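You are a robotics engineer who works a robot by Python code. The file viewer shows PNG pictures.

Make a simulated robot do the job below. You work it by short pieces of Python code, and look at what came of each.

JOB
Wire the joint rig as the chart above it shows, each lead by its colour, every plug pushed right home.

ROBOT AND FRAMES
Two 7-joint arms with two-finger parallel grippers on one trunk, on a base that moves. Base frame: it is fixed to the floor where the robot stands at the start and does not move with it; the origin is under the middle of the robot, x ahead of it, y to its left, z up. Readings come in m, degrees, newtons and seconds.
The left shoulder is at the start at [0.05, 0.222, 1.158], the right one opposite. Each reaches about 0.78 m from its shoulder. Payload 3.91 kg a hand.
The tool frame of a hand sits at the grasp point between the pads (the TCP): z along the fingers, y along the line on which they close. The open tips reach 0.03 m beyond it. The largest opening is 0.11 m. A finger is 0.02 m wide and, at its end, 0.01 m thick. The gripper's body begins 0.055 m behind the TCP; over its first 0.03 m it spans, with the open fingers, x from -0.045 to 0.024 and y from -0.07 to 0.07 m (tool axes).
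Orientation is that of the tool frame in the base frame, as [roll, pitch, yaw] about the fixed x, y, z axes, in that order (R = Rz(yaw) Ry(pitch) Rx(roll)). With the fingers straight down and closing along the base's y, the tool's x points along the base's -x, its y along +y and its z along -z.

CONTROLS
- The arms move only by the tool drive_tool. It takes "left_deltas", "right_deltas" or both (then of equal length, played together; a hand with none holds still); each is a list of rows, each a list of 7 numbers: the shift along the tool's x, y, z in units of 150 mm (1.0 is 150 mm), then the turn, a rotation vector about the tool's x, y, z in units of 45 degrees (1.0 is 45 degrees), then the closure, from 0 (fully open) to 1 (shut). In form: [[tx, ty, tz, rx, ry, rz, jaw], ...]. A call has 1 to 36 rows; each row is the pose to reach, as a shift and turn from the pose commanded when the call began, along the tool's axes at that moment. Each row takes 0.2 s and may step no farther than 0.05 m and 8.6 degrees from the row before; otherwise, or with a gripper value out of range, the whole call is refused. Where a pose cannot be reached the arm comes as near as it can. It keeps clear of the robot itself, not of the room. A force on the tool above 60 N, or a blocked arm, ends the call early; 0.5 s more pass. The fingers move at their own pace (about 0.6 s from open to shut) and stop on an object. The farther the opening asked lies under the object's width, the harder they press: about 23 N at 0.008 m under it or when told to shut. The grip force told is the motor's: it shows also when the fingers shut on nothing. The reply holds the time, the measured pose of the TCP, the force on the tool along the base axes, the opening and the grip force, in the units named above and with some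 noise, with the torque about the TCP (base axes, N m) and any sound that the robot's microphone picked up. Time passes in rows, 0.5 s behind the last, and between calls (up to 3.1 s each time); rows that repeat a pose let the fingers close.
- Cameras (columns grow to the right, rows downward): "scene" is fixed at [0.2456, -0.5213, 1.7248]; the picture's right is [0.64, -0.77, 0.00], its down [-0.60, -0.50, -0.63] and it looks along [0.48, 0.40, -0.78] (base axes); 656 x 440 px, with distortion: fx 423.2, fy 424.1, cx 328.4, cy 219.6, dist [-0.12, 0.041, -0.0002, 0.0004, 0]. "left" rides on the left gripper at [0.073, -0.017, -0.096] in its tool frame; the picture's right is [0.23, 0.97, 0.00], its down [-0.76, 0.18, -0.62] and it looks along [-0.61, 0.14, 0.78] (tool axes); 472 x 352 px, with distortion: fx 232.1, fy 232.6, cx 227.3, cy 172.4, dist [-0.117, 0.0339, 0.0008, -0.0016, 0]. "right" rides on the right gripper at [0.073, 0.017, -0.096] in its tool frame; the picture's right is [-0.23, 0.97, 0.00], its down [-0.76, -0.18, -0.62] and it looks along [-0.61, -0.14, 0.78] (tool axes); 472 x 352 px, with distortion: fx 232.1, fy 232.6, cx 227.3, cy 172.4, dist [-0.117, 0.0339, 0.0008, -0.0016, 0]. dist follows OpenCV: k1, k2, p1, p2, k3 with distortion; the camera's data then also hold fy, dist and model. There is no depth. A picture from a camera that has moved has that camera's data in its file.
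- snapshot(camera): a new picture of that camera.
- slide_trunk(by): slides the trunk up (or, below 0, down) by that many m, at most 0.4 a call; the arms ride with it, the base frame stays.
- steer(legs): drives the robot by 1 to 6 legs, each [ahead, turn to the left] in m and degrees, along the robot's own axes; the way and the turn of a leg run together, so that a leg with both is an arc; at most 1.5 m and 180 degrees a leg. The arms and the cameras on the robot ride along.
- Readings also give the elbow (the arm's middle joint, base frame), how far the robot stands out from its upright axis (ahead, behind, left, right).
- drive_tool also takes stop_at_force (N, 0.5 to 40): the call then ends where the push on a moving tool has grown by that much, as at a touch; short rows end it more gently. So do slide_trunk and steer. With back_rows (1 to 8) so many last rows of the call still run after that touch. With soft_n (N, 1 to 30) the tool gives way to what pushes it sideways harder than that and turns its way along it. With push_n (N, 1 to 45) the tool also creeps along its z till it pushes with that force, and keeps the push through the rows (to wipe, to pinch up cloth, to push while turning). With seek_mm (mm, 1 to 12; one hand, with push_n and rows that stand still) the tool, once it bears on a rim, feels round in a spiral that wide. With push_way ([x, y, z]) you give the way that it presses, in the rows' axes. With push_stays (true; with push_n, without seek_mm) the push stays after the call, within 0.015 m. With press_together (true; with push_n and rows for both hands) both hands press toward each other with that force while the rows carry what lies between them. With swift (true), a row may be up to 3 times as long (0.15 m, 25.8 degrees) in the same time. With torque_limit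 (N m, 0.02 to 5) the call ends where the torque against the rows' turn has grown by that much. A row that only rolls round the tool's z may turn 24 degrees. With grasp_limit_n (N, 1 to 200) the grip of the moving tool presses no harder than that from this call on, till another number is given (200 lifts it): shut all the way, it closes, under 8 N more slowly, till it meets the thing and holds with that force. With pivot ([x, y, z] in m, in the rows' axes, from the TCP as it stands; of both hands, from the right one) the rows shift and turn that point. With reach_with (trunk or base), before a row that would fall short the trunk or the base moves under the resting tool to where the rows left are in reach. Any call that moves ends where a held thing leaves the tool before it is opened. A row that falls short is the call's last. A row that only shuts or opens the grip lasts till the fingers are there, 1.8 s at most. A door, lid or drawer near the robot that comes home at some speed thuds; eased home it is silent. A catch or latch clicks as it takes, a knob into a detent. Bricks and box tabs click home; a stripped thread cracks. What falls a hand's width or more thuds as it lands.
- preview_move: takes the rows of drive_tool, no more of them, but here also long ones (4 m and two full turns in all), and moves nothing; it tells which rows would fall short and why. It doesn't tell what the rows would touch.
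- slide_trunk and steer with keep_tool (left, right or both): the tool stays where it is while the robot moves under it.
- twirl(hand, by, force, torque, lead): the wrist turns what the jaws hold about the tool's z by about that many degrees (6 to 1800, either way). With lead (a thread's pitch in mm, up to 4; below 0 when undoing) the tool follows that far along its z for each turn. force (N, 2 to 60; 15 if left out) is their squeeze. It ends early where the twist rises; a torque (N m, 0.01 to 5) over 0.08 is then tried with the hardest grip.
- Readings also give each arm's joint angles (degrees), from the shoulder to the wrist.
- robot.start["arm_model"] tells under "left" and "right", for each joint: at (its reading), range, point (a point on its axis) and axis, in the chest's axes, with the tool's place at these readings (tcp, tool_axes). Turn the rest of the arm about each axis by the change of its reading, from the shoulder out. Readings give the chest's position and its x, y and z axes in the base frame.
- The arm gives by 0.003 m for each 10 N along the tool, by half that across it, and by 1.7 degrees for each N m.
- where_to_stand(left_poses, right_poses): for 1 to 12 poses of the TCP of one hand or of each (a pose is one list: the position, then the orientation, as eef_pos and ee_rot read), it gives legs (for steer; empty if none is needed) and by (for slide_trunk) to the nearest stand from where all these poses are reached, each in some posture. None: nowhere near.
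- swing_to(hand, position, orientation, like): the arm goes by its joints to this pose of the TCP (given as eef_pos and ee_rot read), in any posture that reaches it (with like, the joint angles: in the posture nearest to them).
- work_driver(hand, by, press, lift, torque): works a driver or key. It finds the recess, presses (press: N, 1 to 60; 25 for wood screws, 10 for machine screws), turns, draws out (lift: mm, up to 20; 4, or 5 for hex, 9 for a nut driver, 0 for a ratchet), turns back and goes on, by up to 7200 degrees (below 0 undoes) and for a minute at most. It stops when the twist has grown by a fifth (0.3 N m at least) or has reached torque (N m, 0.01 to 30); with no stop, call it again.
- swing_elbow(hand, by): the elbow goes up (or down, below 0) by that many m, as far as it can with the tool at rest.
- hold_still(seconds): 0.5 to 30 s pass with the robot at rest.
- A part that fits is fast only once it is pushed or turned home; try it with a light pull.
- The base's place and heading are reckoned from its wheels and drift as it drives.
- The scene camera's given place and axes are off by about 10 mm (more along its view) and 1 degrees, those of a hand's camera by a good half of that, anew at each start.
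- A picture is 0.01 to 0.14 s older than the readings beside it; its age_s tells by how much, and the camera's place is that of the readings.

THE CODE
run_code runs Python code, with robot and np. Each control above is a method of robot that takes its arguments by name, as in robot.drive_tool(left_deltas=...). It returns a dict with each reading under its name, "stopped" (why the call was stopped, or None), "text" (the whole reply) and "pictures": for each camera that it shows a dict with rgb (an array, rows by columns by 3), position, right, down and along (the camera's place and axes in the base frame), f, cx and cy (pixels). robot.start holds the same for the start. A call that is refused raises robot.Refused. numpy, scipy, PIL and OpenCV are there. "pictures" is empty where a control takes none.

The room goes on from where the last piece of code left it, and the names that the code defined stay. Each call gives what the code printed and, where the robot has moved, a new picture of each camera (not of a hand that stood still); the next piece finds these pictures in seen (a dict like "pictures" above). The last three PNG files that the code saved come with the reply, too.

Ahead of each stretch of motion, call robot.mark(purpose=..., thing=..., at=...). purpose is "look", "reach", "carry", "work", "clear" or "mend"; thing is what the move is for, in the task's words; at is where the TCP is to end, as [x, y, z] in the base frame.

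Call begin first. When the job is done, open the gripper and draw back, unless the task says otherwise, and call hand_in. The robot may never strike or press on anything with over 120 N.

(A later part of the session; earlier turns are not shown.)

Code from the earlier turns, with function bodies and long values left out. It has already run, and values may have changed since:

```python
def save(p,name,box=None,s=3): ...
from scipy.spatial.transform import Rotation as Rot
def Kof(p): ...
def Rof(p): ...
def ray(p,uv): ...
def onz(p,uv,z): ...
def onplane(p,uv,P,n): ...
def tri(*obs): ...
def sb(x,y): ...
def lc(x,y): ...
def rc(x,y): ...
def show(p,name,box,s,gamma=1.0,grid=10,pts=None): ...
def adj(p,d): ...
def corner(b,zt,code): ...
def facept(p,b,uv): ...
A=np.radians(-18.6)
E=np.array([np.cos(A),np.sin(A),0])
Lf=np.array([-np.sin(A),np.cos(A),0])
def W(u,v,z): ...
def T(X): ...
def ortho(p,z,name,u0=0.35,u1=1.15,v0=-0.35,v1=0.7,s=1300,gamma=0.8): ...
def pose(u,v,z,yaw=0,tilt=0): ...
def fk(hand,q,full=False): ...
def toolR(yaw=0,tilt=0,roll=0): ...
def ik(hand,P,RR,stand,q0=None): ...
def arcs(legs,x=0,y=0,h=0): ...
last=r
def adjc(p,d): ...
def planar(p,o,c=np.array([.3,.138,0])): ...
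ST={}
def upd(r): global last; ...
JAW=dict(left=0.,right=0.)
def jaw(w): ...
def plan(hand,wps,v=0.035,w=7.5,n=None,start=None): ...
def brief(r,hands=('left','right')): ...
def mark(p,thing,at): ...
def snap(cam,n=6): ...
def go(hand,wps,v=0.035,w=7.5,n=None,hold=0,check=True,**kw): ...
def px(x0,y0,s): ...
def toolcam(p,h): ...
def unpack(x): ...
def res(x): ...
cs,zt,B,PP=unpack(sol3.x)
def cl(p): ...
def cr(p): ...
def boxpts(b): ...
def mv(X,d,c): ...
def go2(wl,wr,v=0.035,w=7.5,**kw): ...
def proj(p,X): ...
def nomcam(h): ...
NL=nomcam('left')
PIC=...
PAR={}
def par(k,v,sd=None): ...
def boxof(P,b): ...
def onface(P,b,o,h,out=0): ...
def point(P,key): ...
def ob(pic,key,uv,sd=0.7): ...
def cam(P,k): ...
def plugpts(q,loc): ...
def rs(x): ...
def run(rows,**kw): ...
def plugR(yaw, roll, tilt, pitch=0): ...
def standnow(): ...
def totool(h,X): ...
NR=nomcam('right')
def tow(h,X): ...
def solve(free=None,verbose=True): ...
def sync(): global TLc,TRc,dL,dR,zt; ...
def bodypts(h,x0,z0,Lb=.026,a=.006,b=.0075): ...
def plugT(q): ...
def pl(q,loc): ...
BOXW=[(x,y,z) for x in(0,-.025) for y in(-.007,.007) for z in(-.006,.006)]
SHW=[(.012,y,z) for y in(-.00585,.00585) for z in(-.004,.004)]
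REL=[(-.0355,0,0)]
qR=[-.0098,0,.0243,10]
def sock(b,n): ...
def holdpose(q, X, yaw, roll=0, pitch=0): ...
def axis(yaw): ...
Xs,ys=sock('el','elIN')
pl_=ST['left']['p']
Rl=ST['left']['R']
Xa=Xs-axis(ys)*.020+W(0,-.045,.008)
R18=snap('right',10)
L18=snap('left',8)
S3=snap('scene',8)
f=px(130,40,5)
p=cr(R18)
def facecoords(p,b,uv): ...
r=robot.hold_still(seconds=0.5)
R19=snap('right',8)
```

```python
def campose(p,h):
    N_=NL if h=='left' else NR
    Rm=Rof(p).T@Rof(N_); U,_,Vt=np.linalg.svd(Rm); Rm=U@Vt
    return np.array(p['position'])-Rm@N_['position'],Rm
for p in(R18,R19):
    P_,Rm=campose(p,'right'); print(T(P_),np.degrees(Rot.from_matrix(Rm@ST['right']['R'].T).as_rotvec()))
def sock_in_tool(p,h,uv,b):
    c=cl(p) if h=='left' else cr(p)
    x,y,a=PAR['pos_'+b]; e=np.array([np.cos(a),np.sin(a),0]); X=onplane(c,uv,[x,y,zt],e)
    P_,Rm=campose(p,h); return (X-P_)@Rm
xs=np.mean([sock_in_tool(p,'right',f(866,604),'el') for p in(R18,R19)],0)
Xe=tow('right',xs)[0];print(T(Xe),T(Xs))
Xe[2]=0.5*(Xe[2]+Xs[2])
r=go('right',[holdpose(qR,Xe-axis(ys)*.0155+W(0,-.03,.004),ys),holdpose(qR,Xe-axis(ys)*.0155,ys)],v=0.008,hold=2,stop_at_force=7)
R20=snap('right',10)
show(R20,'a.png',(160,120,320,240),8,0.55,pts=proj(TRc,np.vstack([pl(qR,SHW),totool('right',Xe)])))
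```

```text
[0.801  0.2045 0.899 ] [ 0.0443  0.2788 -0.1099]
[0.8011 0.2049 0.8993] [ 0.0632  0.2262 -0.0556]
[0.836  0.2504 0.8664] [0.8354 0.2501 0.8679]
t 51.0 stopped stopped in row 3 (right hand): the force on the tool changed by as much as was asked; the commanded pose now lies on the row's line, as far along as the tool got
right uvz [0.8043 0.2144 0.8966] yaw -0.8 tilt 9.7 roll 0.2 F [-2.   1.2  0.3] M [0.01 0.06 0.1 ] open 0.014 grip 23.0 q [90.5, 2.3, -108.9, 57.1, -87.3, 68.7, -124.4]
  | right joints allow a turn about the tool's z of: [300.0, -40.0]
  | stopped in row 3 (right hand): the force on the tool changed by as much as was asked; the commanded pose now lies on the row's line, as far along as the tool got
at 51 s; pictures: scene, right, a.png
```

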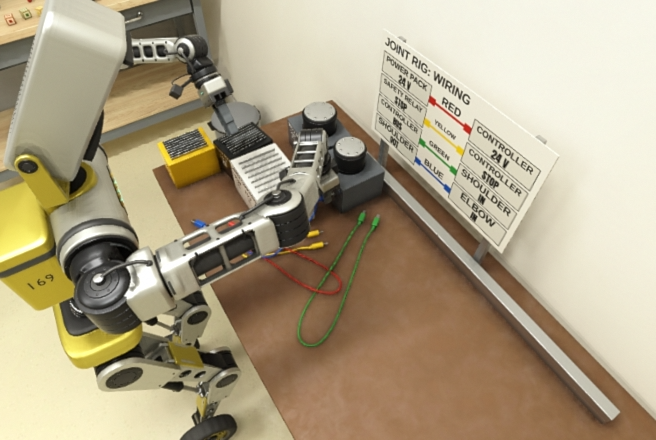

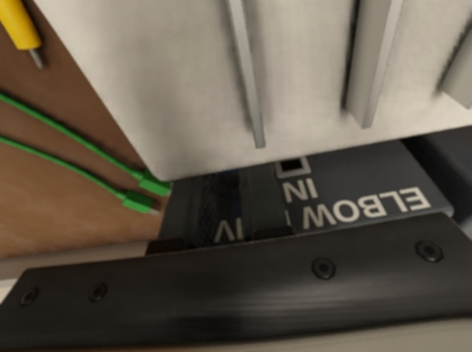

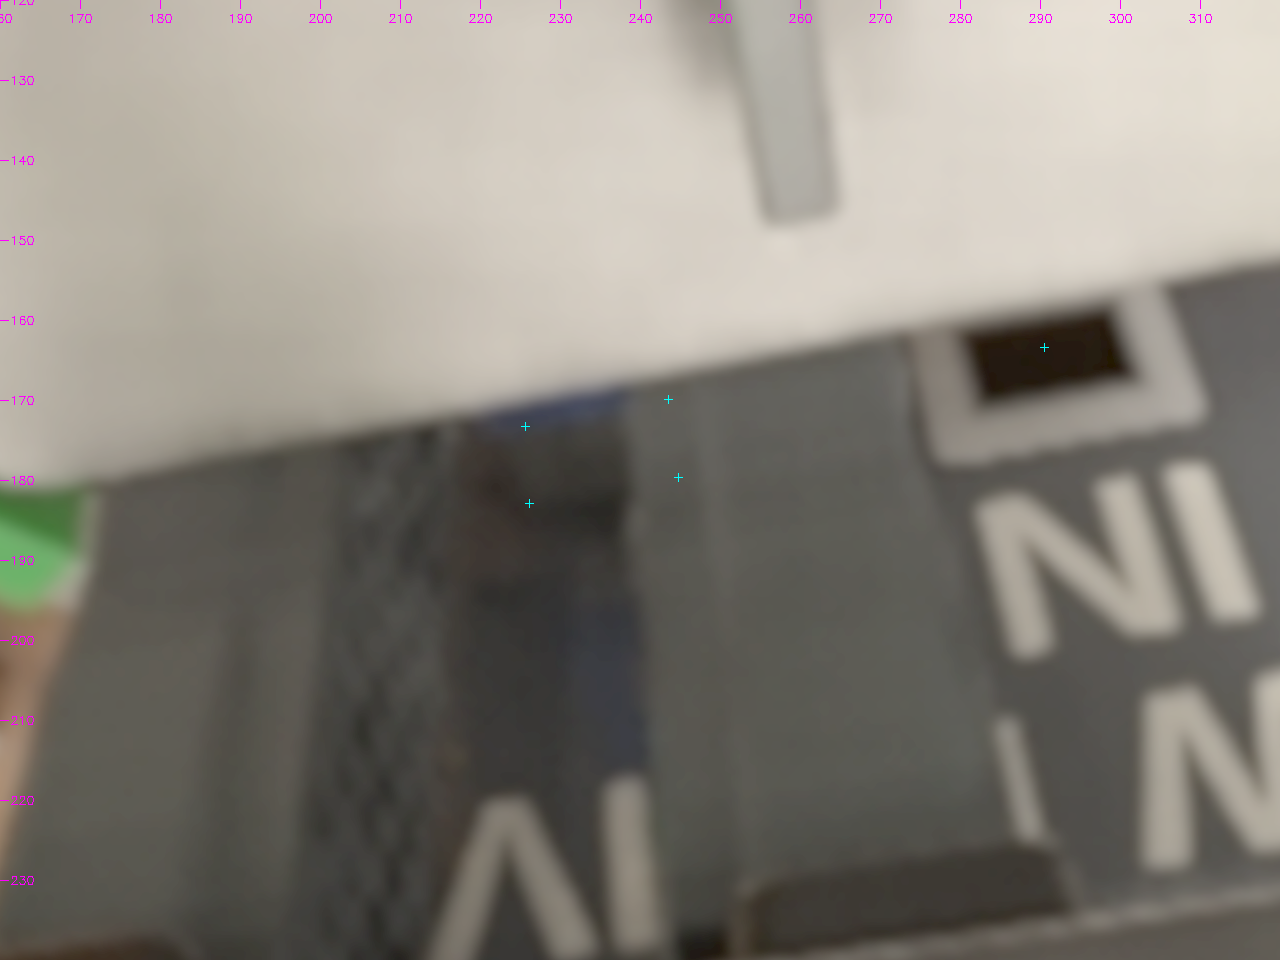

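```python
Rk=toolR(0,-5,-15)
mark('mend','controller',W(.752,.343,.91))
go('left',[(W(.76,.375,1.03),toolR(0,0,-20),1.0),(W(.79,.355,.97),Rk,1.0),(W(.79,.343,.91),Rk,1.0)],v=0.03)
L21=snap('left',6)
show(L21,'a.png',(0,0,472,240),3,0.65,grid=20)
print(last['right_wrist_force'])
```

```text
t 53.6 stopped None
left uvz [0.7916 0.3426 0.91  ] yaw -0.2 tilt -4.8 roll -14.9 F [0.6 0.  0.2] M [ 0.01 -0.01  0.  ] open 0.0002 grip 18.3 q [83.3, 26.1, -91.9, 63.7, -78.3, 77.6, -142.9]
  | left joints allow a turn about the tool's z of: [30.0, -320.0]
[-2.9, 2.0, -0.6]
at 54 s; pictures: scene, left, a.png
```

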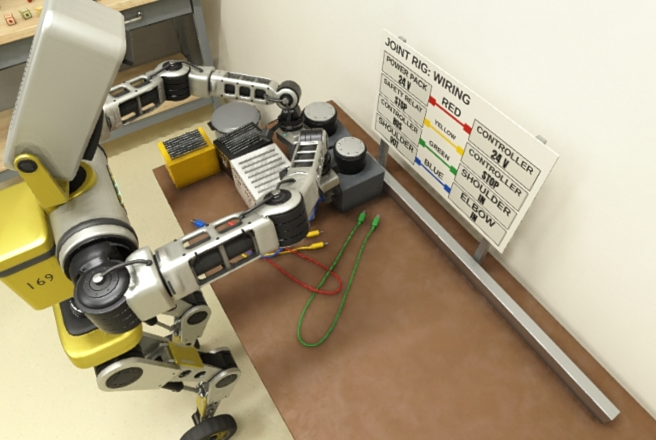

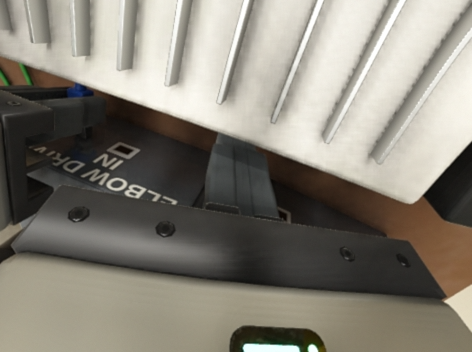

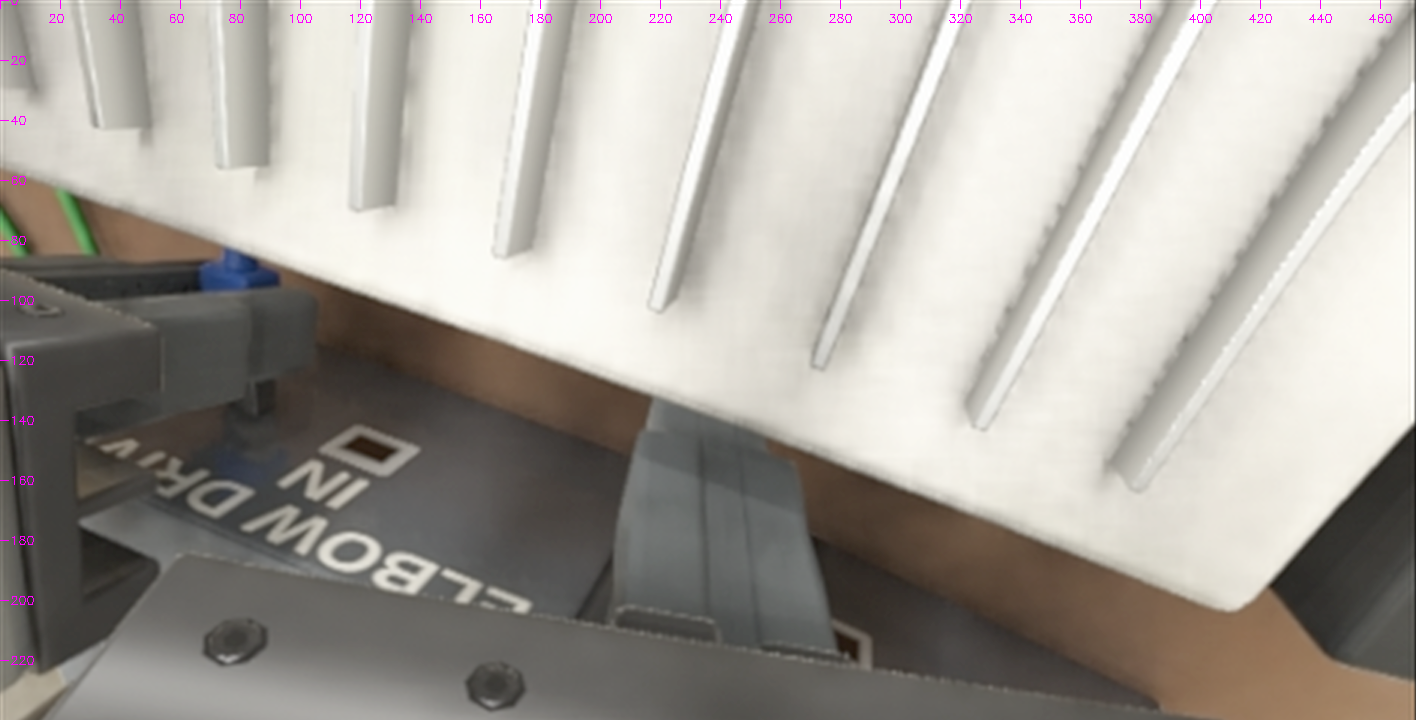

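```python
L21=snap('left',15)
show(L21,'a.png',(50,70,160,180),10,0.5,pts=proj(cl(L21),np.vstack([tow('right',pl(qR,SHW+REL)),Xs])))
ST['left']['p']=W(.79,.343,.91)
mark('mend','controller',W(.752,.343,.91))
r=go('left',[(W(.752,.343,.91),Rk)],v=0.005,stop_at_force=40)
print(T(r['right_wrist_force']),T(r['right_ft_torque']))
L22=snap('left',10)
show(L22,'b.png',(0,0,472,240),3,0.65,grid=20)
```

```text
t 56.1 stopped None
left uvz [0.7607 0.3461 0.9107] yaw 0.8 tilt -3.0 roll -14.9 F [19.3  1.8 -0.7] M [ 0.06 -0.55  0.15] open 0.0002 grip 17.9 q [83.6, 32.8, -92.4, 77.8, -81.4, 74.3, -134.8]
  | left joints allow a turn about the tool's z of: [30.0, -320.0]
   far from aim left [0.0087 0.0031 0.0007]
[-7.3744  2.1607  2.3   ] [-0.0098  0.0917  0.01  ]
at 56 s; pictures: scene, left, a.png, b.png
```

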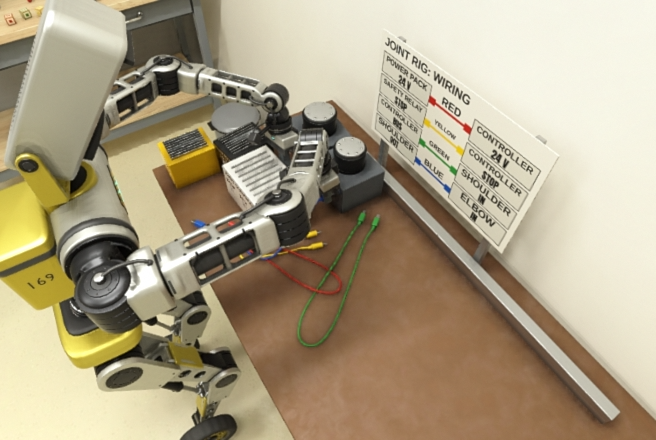

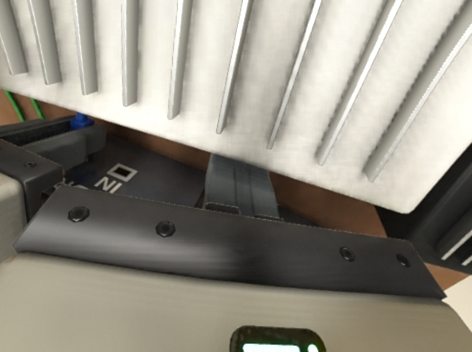

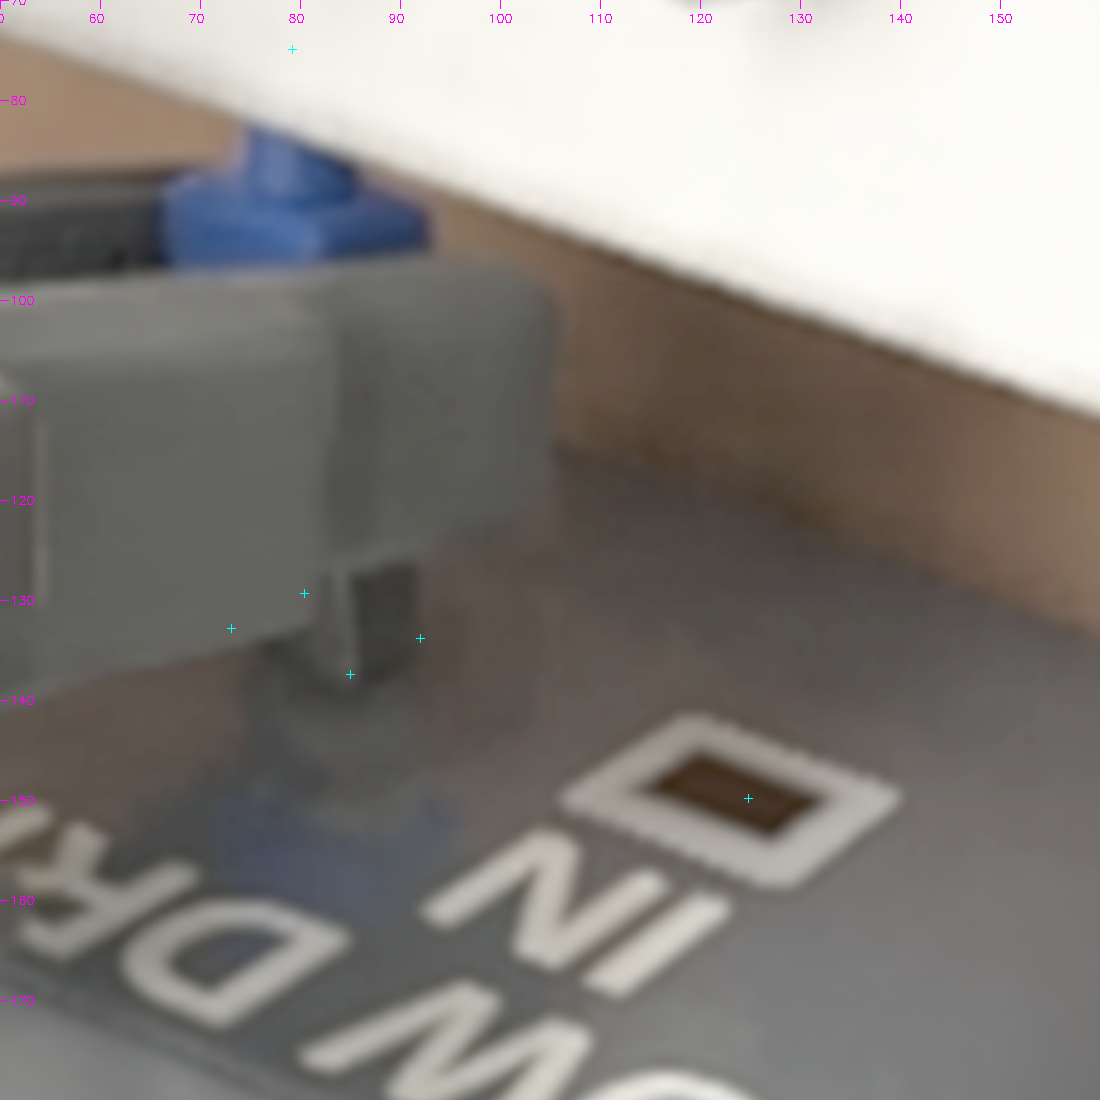

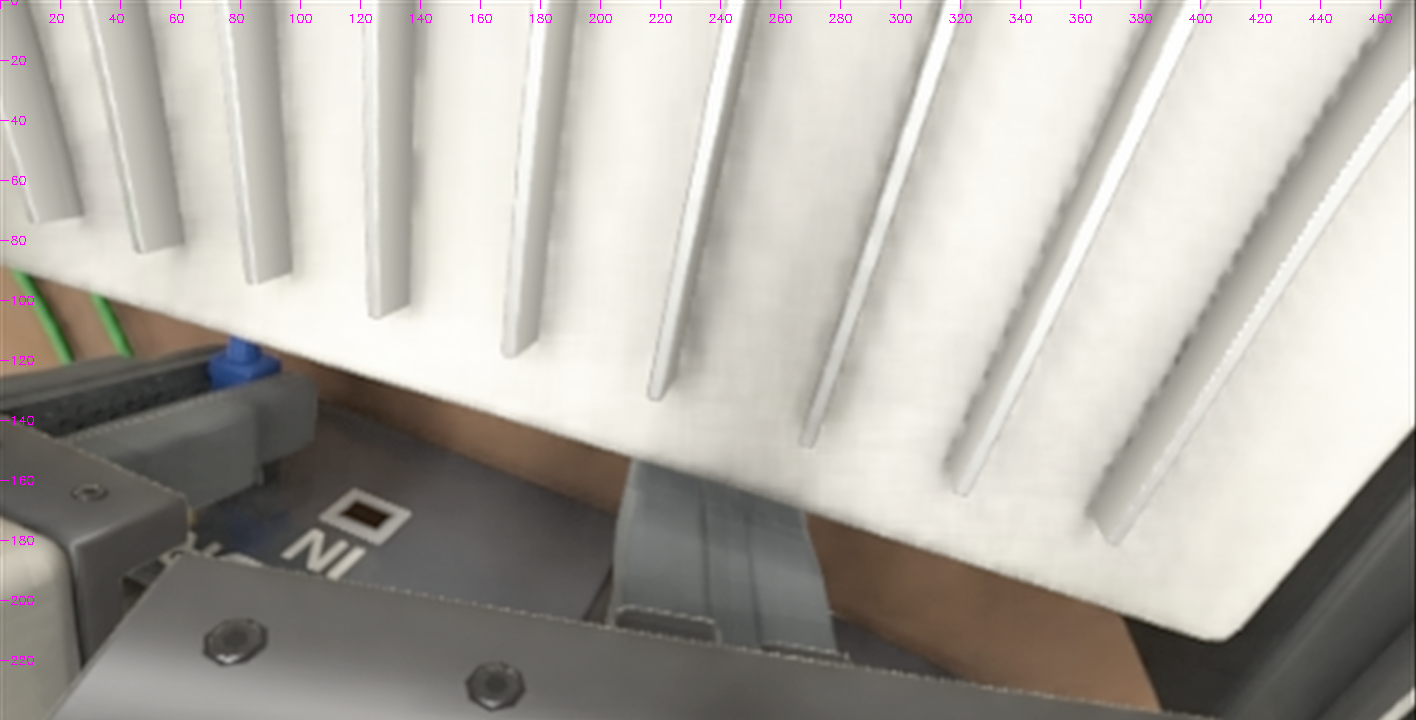

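```python
f=px(0,0,3); hc=zt+PAR['dim_ctrl'][2]
for p,uvs in((L21,[(5,172),(650,398),(1190,598)]),(L22,[(5,268),(630,457),(1180,633)])):
    pts=[T(onz(cl(p),f(*uv),hc)) for uv in uvs];print(pts,np.degrees(np.arctan2(pts[0][0]-pts[2][0],pts[2][1]-pts[0][1])))
r=run({'left':[[*map(float,ST['left']['R'].T@W(x,0,0)/.15),0,0,0,1.0] for x in(.006,.012,.013)]})
print(T(r['right_wrist_force']),T(r['right_ft_torque']))
L23=snap('left',10);R23=snap('right',10)
show(L23,'a.png',(0,0,472,240),3,0.65,grid=20)
show(R23,'b.png',(100,60,380,240),5,0.55,pts=proj(TRc,pl(qR,SHW)))
```

```text
[array([0.7651, 0.2202, 0.9281]), array([0.7669, 0.3324, 0.9281]), array([0.7673, 0.4128, 0.9281])] -0.6615600802873831
[array([0.7553, 0.2148, 0.9281]), array([0.7478, 0.3341, 0.9281]), array([0.7428, 0.4188, 0.9281])] 3.5125980166920883
t 57.1 stopped None
left uvz [0.7659 0.3436 0.9094] yaw -0.1 tilt -5.0 roll -14.9 F [ 0.9 -0.3 -0.1] M [-0.01  0.03 -0.03] open 0.0002 grip 18.3 q [83.1, 30.5, -92.1, 73.4, -79.7, 76.1, -137.6]
  | left joints allow a turn about the tool's z of: [30.0, -330.0]
   far from aim left [-0.0078 -0.0025 -0.0013]
[-3.9852  0.2415 -0.8   ] [-0.0002  0.0632  0.03  ]
at 57 s; pictures: scene, left, a.png, b.png
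```

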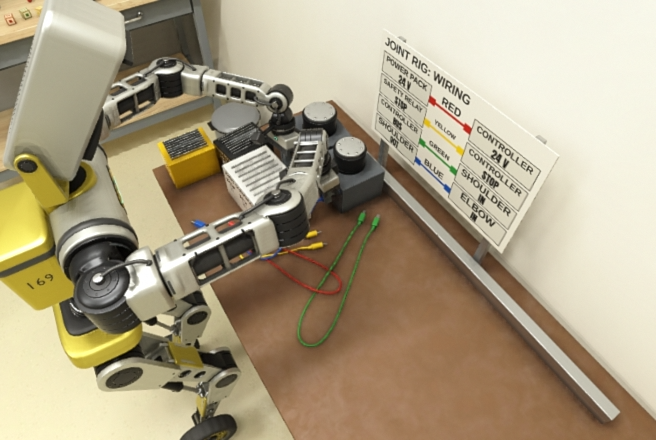

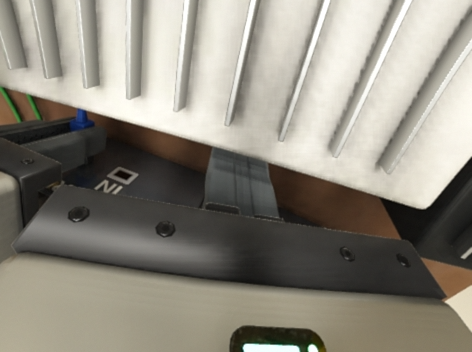

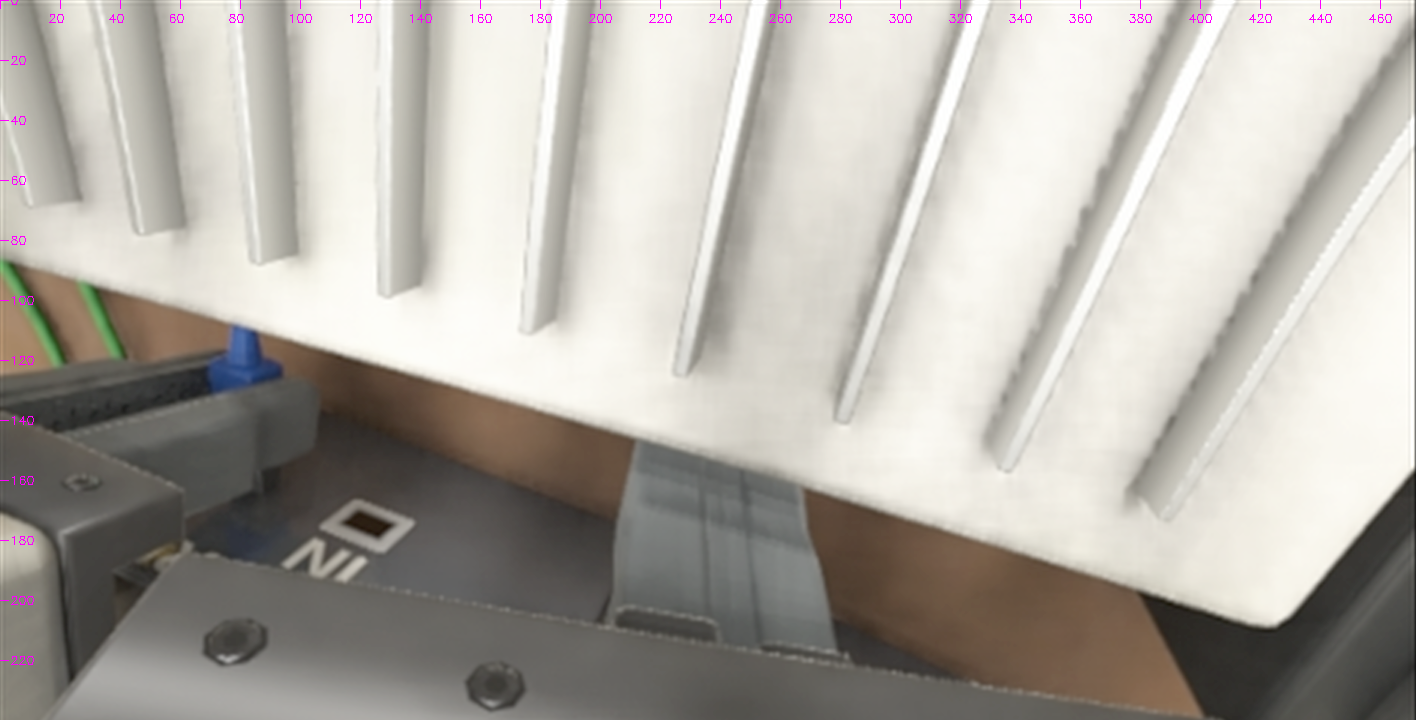

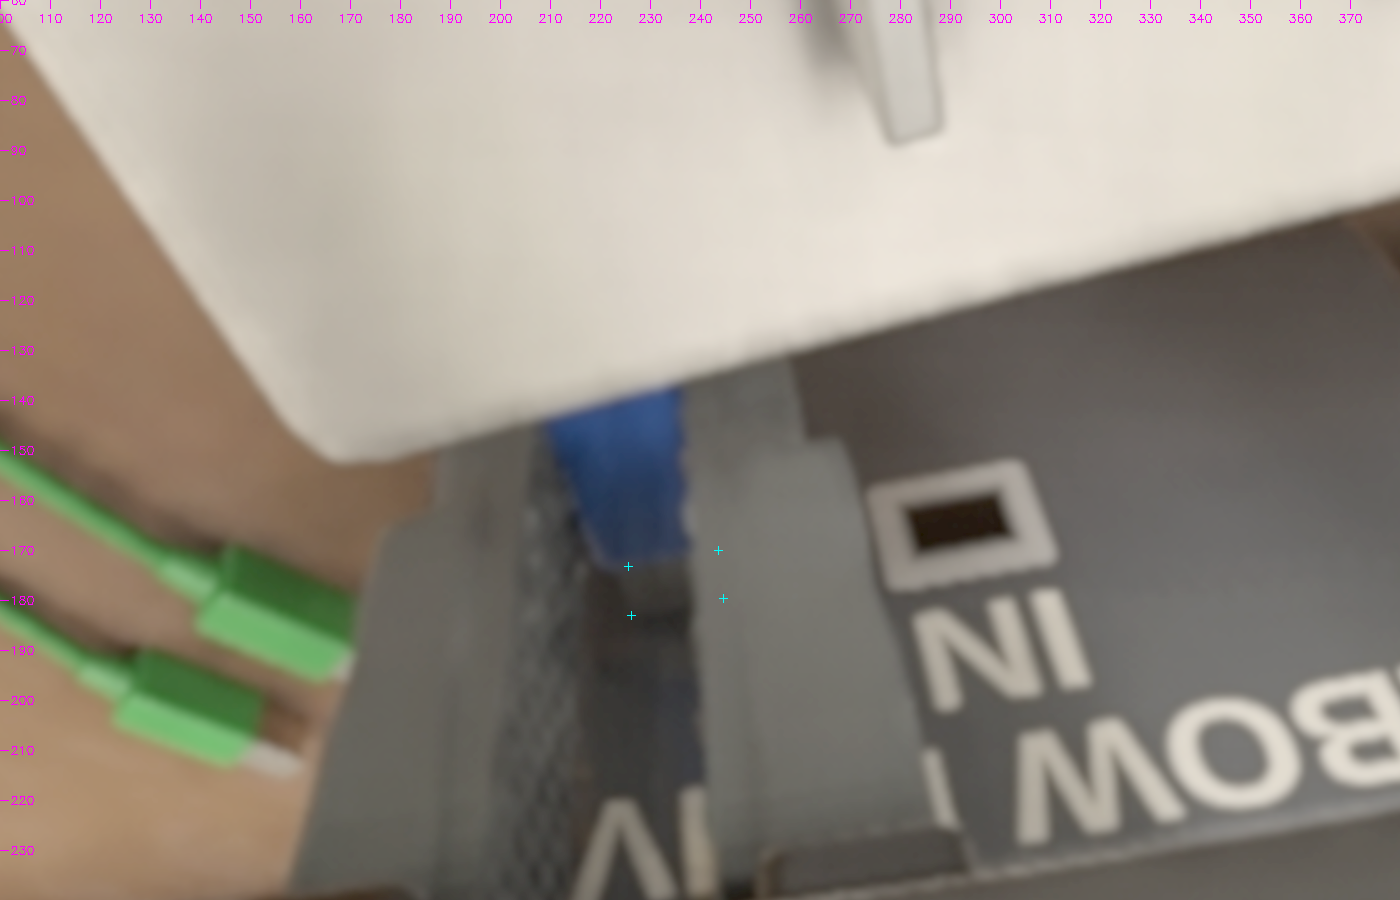

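```python
L23=snap('left',20);R23=snap('right',20)
g=px(50,70,10);f=px(100,60,5);h_=px(0,0,3)
print('socket',T(tri((cl(L21),g(735,795)),(cr(R20),px(160,120,8)(1048,360)))[0]),T(tri((cl(L23),h_(367,526)),(cr(R23),f(958,524)))[0]),T(Xs))
for p in(R20,R23): print('tcp',T(campose(p,'right')[0]))
print(T(ST['right']['p']),T(ST['right']['mp']),'tip',T(tow('right',pl(qR,[(.012,0,0)]))[0]))
for s_ in(0,.003,.006):
    mir=pl(qR,[(.024+2*s_,0.0,.004),(.024+2*s_,0.0,.006),(.024+2*s_,.007,-.006),(.024+2*s_,.007,.006)])
    print(s_,proj(TRc,mir[:2]).round(1).tolist(),[tuple(((np.array(x)-[50,70])*10).round()) for x in proj(cl(L21),tow('right',mir))])
im=R23['rgb'].astype(float);print([(y,*im[y,231:237].mean(0).round().astype(int).tolist()) for y in range(168,206)])
```

```text
socket [0.8344 0.2498 0.8682] [0.8356 0.2492 0.8681] [0.8354 0.2501 0.8679]
tcp [0.8028 0.2141 0.895 ]
tcp [0.8025 0.2128 0.8961]
[0.8043 0.2144 0.8966] [0.8043 0.2141 0.8965] tip [0.8301 0.2142 0.8742]
0 [[239.0, 192.5], [239.2, 194.9]] [(np.float64(301.0), np.float64(777.0)), (np.float64(283.0), np.float64(787.0)), (np.float64(453.0), np.float64(757.0)), (np.float64(353.0), np.float64(816.0))]
0.003 [[240.6, 197.5], [240.8, 200.0]] [(np.float64(307.0), np.float64(838.0)), (np.float64(289.0), np.float64(848.0)), (np.float64(456.0), np.float64(815.0)), (np.float64(358.0), np.float64(876.0))]
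0.006 [[242.2, 202.4], [242.4, 204.8]] [(np.float64(312.0), np.float64(896.0)), (np.float64(295.0), np.float64(907.0)), (np.float64(459.0), np.float64(872.0)), (np.float64(363.0), np.float64(935.0))]
[(168, 14, 20, 35), (169, 15, 20, 35), (170, 18, 22, 35), (171, 21, 24, 33), (172, 23, 24, 28), (173, 23, 23, 23), (174, 23, 22, 20), (175, 22, 20, 18), (176, 20, 19, 17), (177, 19, 18, 15), (178, 18, 17, 14), (179, 17, 16, 14), (180, 17, 15, 14), (181, 16, 15, 13), (182, 13, 12, 11), (183, 11, 10, 10), (184, 11, 10, 9), (185, 11, 10, 9), (186, 12, 11, 10), (187, 14, 13, 12), (188, 16, 15, 14), (189, 17, 16, 15), (190, 18, 17, 16), (191, 18, 18, 16), (192, 19, 18, 16), (193, 19, 18, 17), (194, 19, 18, 17), (195, 18, 18, 18), (196, 17, 17, 17), (197, 16, 16, 18), (198, 16, 16, 18), (199, 16, 17, 18), (200, 16, 16, 18), (201, 17, 17, 19), (202, 18, 18, 19), (203, 18, 18, 19), (204, 18, 18, 19), (205, 19, 19, 20)]
at 57 s; pictures: none, as the robot has not moved
```

```python
def intool(p,h):
    P_,Rm=ST[h]['p'],ST[h]['R']; q=dict(p); q['position']=Rm.T@(p['position']-P_)
    for k in('right','down','along'): q[k]=Rm.T@p[k]
    return q
def inplug(q,X):
    o,a,sd,up=plugT(q); d=np.array(X)-o; return np.array([d@a,d@sd,d@up])
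X,e=tri((intool(cl(L21),'right'),g(735,795)),(TRc,px(160,120,8)(1048,360)));print(inplug(qR,X),e)
X2,e=tri((intool(cl(L23),'right'),h_(367,526)),(TRc,f(958,524)));print(inplug(qR,X2),e)
o,a,sd,up=plugT(qR)
for D in(.015,.0165,.018): print(D,inplug(qR,onplane(TRc,f(958,524),o+a*D,a)),np.linalg.norm(onplane(TRc,f(903,510),o+a*D,a)-onplane(TRc,f(1002,492),o+a*D,a)))
show(L23,'a.png',(50,100,160,200),10,0.5,pts=proj(cl(L23),np.vstack([tow('right',pl(qR,SHW+BOXW)),Xs])))
```

```text
[ 0.0157  0.0361 -0.0043] [0.0001, 0.0001]
[ 0.0156  0.0363 -0.0037] [0.0003, 0.0003]
0.015 [ 0.015   0.0363 -0.0036] 0.01282620805815993
0.0165 [ 0.0165  0.0365 -0.0049] 0.012996231375073391
0.018 [ 0.018   0.0368 -0.0062] 0.013166254691986838
at 57 s; pictures: a.png
```

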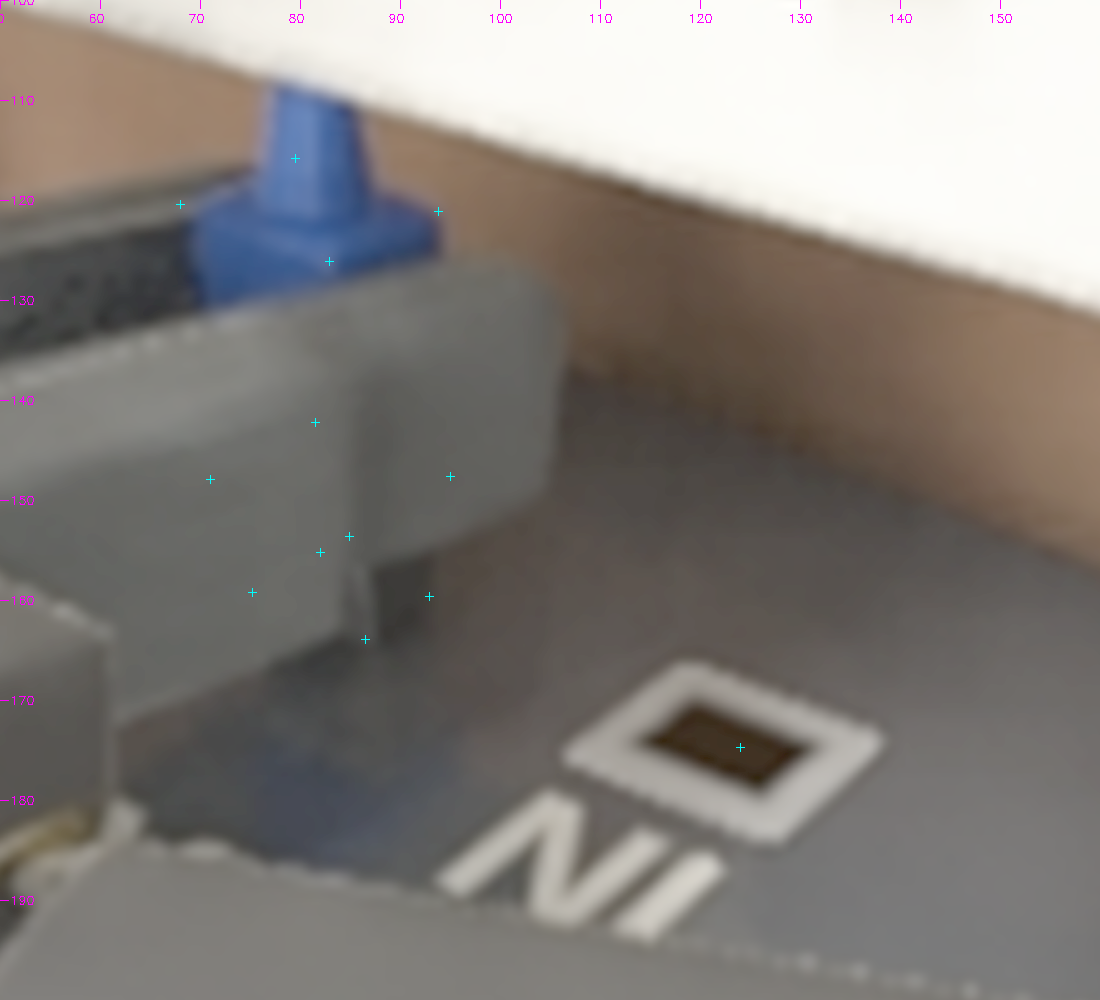

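```python
ST['left']['p']=W(.765,.343,.91);ST['left']['R']=Rk
mark('clear','controller',W(.66,.43,1.06))
go('left',[(W(.778,.365,.985),Rk),(W(.66,.43,1.06),plugR(0,-35,8),jaw(.03))],v=0.035)
SL=0.0155
def rel(h,q,fwd=0,side=0,up=0):
    o,a,sd,u_=plugT(q); return a*fwd+sd*side+u_*up
def rows_rel(h,q,pts,j=None):
    return [[*map(float,rel(h,q,*p)/.15),0,0,0,JAW[h] if j is None else j] for p in pts]
mark('carry','blue lead plug',holdpose(qR,Xs,ys)[0])
r=run({'right':rows_rel('right',qR,[(-.004,.001,0),(-.0055,.006,-.001),(-.0055,.014,-.002),(-.0055,.022,-.003),(-.0055,.03,-.004),(-.0055,.0362,-.004),(-.0055,.0362,-.004),(-.0055,.0362,-.004)])},stop_at_force=9)
R24=snap('right',15)
show(R24,'b.png',(180,130,290,230),10,0.5,pts=proj(TRc,pl(qR,SHW+[(SL+.004,y,z) for y in(-.0105,.0105) for z in(-.0093,.0093)])))
```

```text
t 59.6 stopped None
left uvz [0.6603 0.4272 1.0603] yaw 4.5 tilt 6.5 roll -35.0 F [-0.1  0.3 -0.2] M [ 0.01  0.01 -0.01] open 0.0305 grip 0.0 q [89.4, 70.6, -78.4, 113.8, -66.5, 69.7, -134.6]
  | left joints allow a turn about the tool's z of: [40.0, -310.0]
t 61.8 stopped None
right uvz [0.7989 0.248  0.8923] yaw -0.9 tilt 9.8 roll -0.0 F [-1.1 -2.  -1.1] M [-0.08  0.02  0.07] open 0.014 grip 22.8 q [89.4, -4.0, -108.8, 51.4, -87.0, 69.4, -123.6]
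  | right joints allow a turn about the tool's z of: [290.0, -40.0]
at 62 s; pictures: scene, right, left, b.png
```

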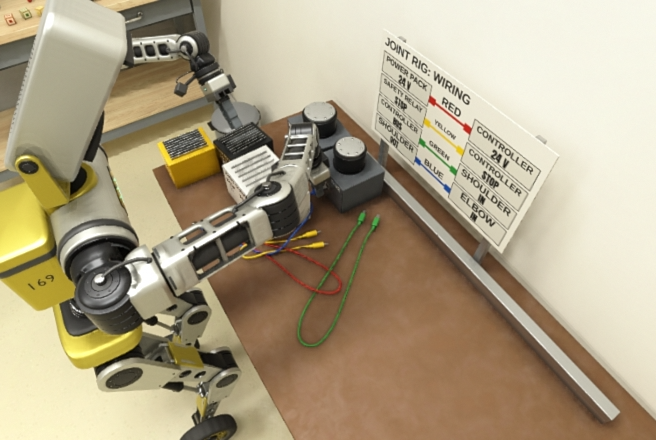

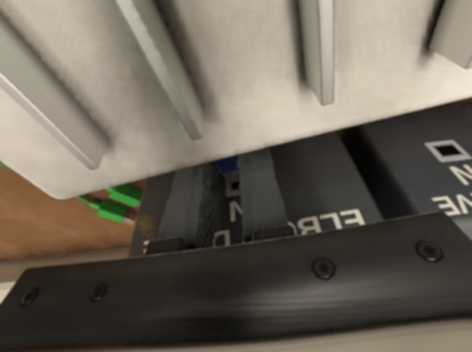

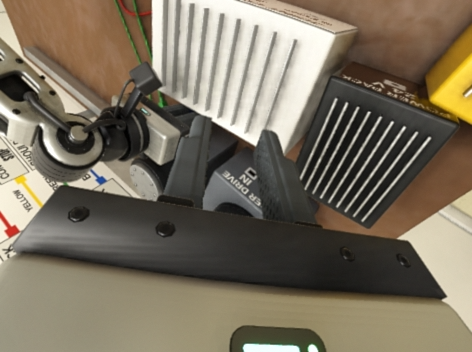

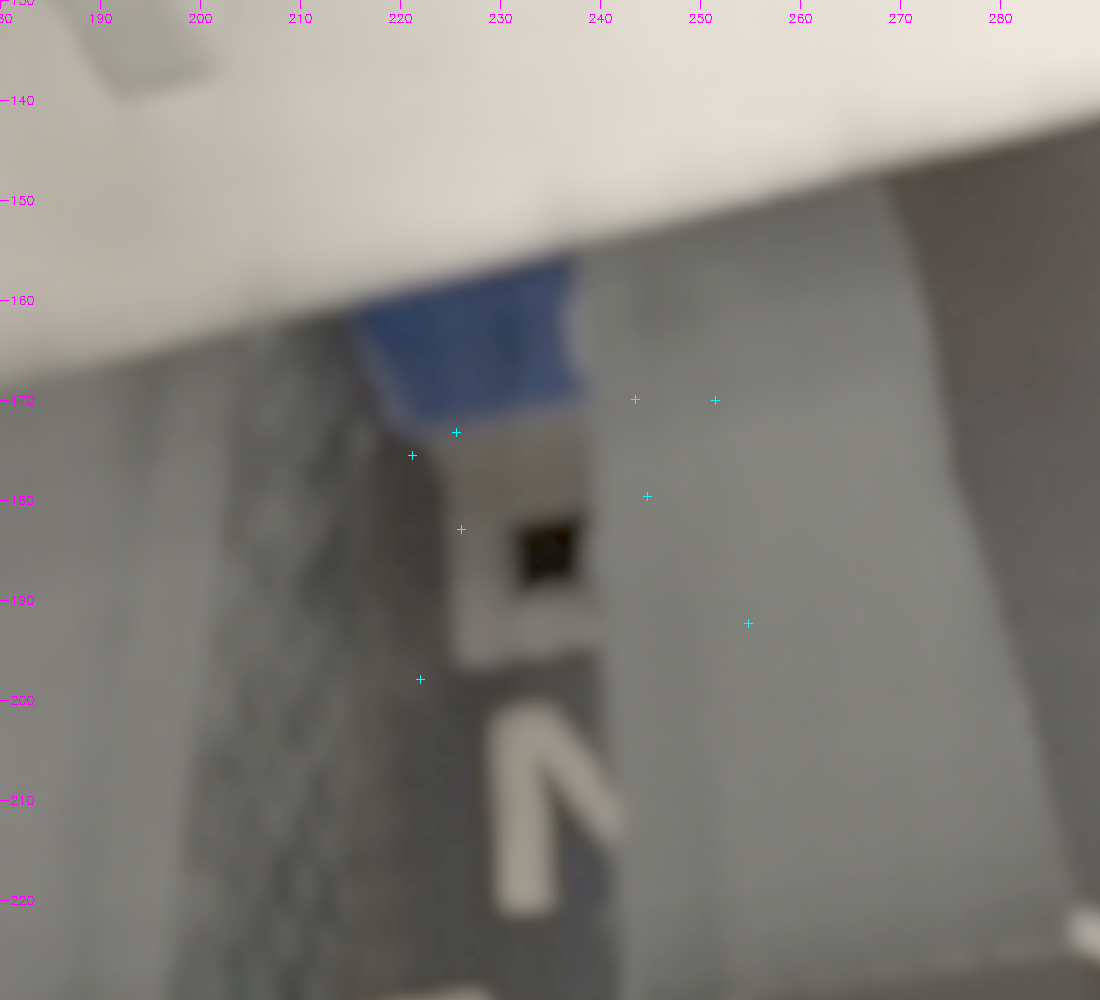

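```python
f=px(180,130,10)
o,a,sd,up=plugT(qR)
c1=inplug(qR,onplane(TRc,f(517,592),o+a*.0195,a))-[0,-.0063,.0042]; c2=inplug(qR,onplane(TRc,f(450,671),o+a*.0195,a))-[0,-.0107,.0094];print(c1,c2)
c=(c1+c2)/2
r=run({'right':rows_rel('right',qR,[(.001,c[1],c[2]),(.002,c[1],c[2])])})
p0=ST['right']['mp'].copy()
mark('work','blue lead plug',holdpose(qR,Xs,ys)[0])
r=run({'right':[[0,0,0,0,0,0,1.0]]*3},push_n=16,seek_mm=3,push_way=[float(x) for x in a])
print(T(ST['right']['mp']-p0))
R25=snap('right',15)
show(R25,'b.png',(180,120,290,230),9,0.5,pts=proj(TRc,pl(qR,BOXW)))
```

```text
[ 0.0195  0.0024 -0.0004] [ 0.0195  0.0022 -0.0003]
t 62.9 stopped None
right uvz [0.8027 0.2517 0.8917] yaw -0.9 tilt 9.9 roll -0.0 F [-0.7 -3.   0.1] M [-0.04 -0.03  0.04] open 0.014 grip 23.2 q [89.0, -5.0, -108.7, 49.5, -86.8, 69.6, -124.5]
  | right joints allow a turn about the tool's z of: [300.0, -40.0]
t 67.0 stopped stopped in row 3 (right hand): it sank and bears again, or is held from two sides; the commanded pose is now the measured one
right uvz [0.8184 0.2512 0.8944] yaw -1.3 tilt 6.1 roll 0.3 F [-5.1 -1.9  2.6] M [-0.03  0.04  0.02] open 0.014 grip 23.0 q [86.3, -11.1, -106.1, 32.9, -83.1, 74.1, -135.4]
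  | right joints allow a turn about the tool's z of: [310.0, -30.0]
  | the right tool went since the first touch: [0.0097, -0.0036, 0.0017]
  | heard: snap
  | stopped in row 3 (right hand): it sank and bears again, or is held from two sides; the commanded pose is now the measured one
[ 0.0157 -0.0005  0.0027]
at 67 s; pictures: scene, right, b.png
```

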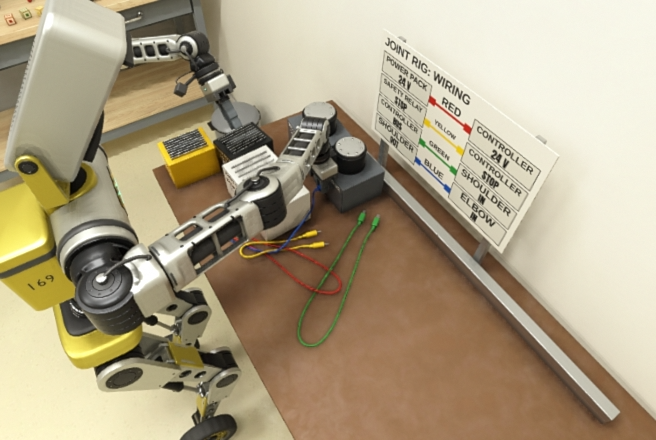

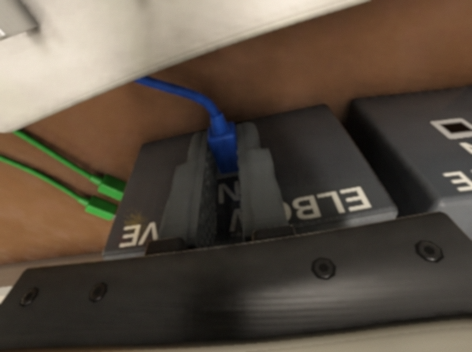

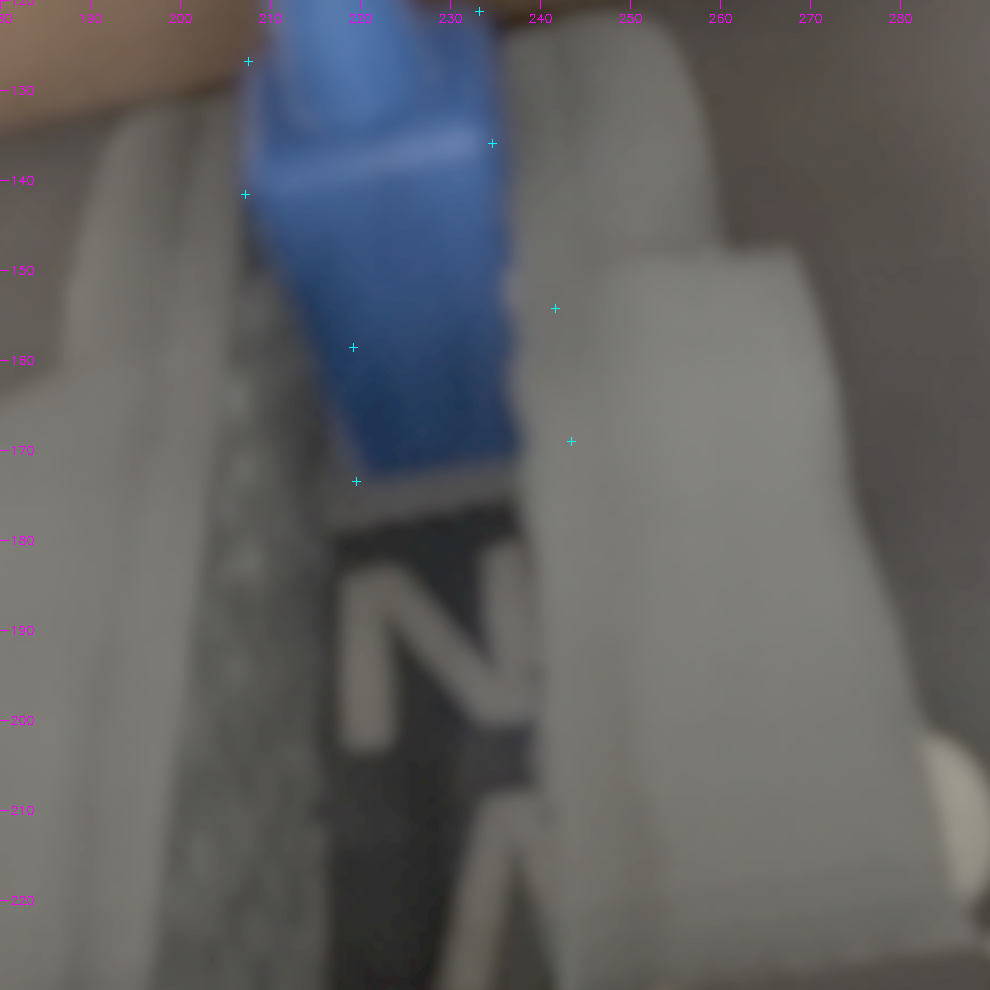

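```python
def pull(h,yaw,d=.003):
    v=ST[h]['R'].T@(-axis(yaw))
    return run({h:[[*map(float,v*x/.15),0,0,0,JAW[h]] for x in(d/2,d,d,d)]})
r=pull('right',ys,.0035)
R26=snap('right',15)
show(R26,'b.png',(180,120,290,230),9,0.5,pts=proj(TRc,pl(qR,BOXW)))
```

```text
t 68.0 stopped None
right uvz [0.8182 0.2511 0.8942] yaw -1.5 tilt 6.7 roll 0.5 F [ 4.4 -1.2  0.7] M [-0.02 -0.16  0.06] open 0.014 grip 23.5 q [86.7, -9.9, -106.3, 35.6, -83.6, 73.2, -133.8]
  | right joints allow a turn about the tool's z of: [310.0, -30.0]
at 68 s; pictures: scene, b.png
```

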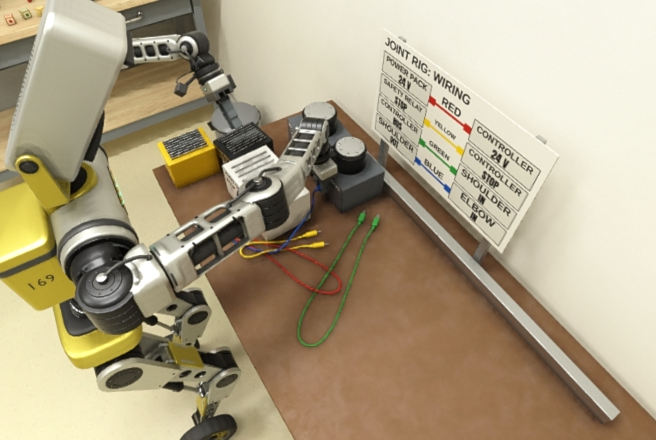

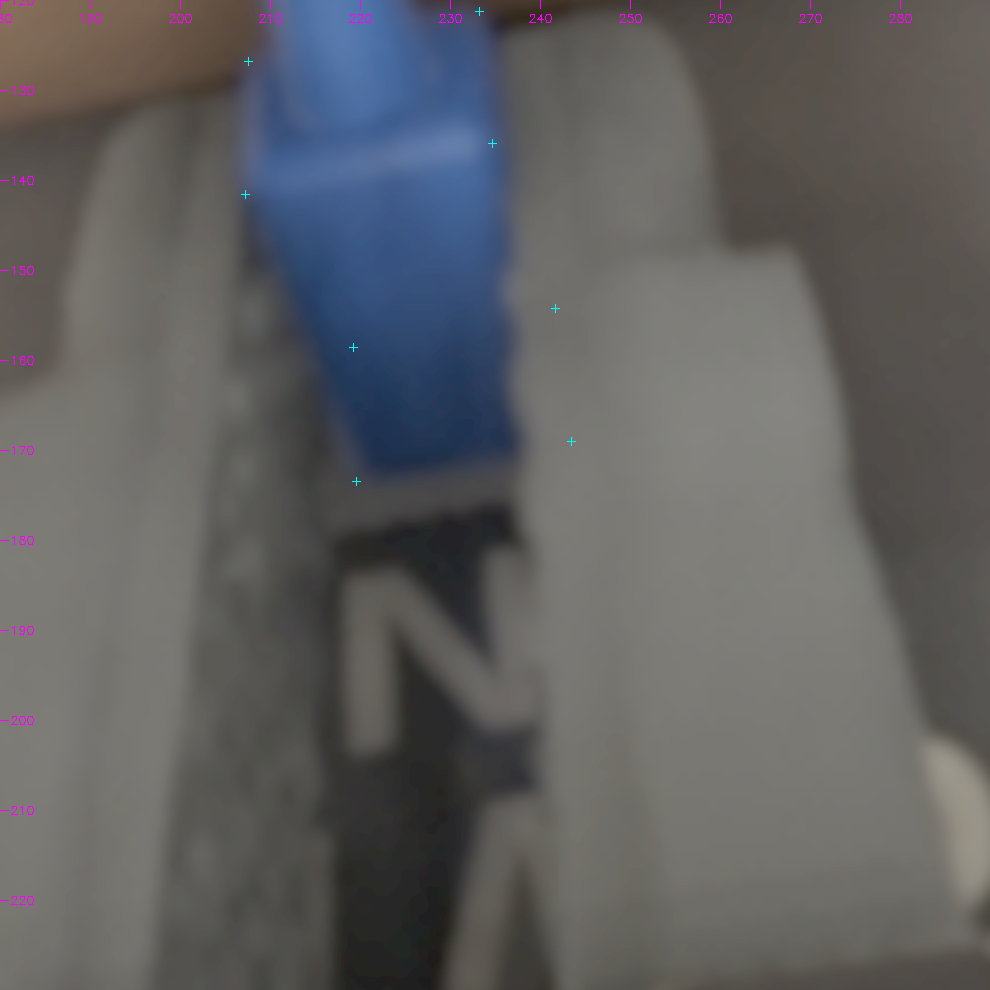

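```python
mark('clear','blue lead plug',W(.78,.25,.99))
Rc=ST['right']['R'];p_=ST['right']['mp'].copy()
v=Rc.T@axis(ys)
r=run({'right':[[*map(float,v*.0015/.15),0,0,0,jaw(.028)]]*2})
p_=ST['right']['p'].copy()
go('right',[(p_+W(-.008,0,.03),Rc),(p_+W(-.025,0,.085),Rc)],v=.03)
R27=snap('right',8)
mark('reach','blue lead plug',W(.48,.32,.854))
go('right',[(W(.68,.2,1.0),toolR(20,5)),(W(.515,.21,.985),toolR(65,0))],v=.035)
R28=snap('right',10);S4=snap('scene',8)
show(R27,'a.png',(100,0,472,240),3.5,0.6);show(R28,'b.png',(100,0,400,240),4.5,0.7,grid=20)
```

```text
t 68.5 stopped None
right uvz [0.8181 0.2526 0.8918] yaw -1.3 tilt 6.1 roll 0.3 F [ 0.2 -0.   0.8] M [ 0.02 -0.02  0.02] open 0.0277 grip 0.1 q [86.3, -10.8, -106.1, 33.7, -83.2, 73.9, -134.9]
  | right joints allow a turn about the tool's z of: [310.0, -30.0]
t 70.0 stopped None
right uvz [0.792  0.2509 0.9777] yaw -1.3 tilt 6.1 roll 0.3 F [ 0.1  0.1 -0.3] M [-0.03 -0.05  0.03] open 0.0277 grip 0.1 q [97.1, -3.3, -102.8, 52.0, -81.0, 80.3, -125.3]
  | right joints allow a turn about the tool's z of: [300.0, -40.0]
t 72.9 stopped None
right uvz [0.517  0.2106 0.9834] yaw 64.9 tilt 0.5 roll -0.3 F [-0.   0.7  0.2] M [0.06 0.01 0.03] open 0.0277 grip 0.0 q [104.4, 16.9, -98.6, 124.8, -81.5, 78.7, -139.9]
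  | right joints allow a turn about the tool's z of: [350.0, -30.0]
at 73 s; pictures: scene, right, a.png, b.png
```

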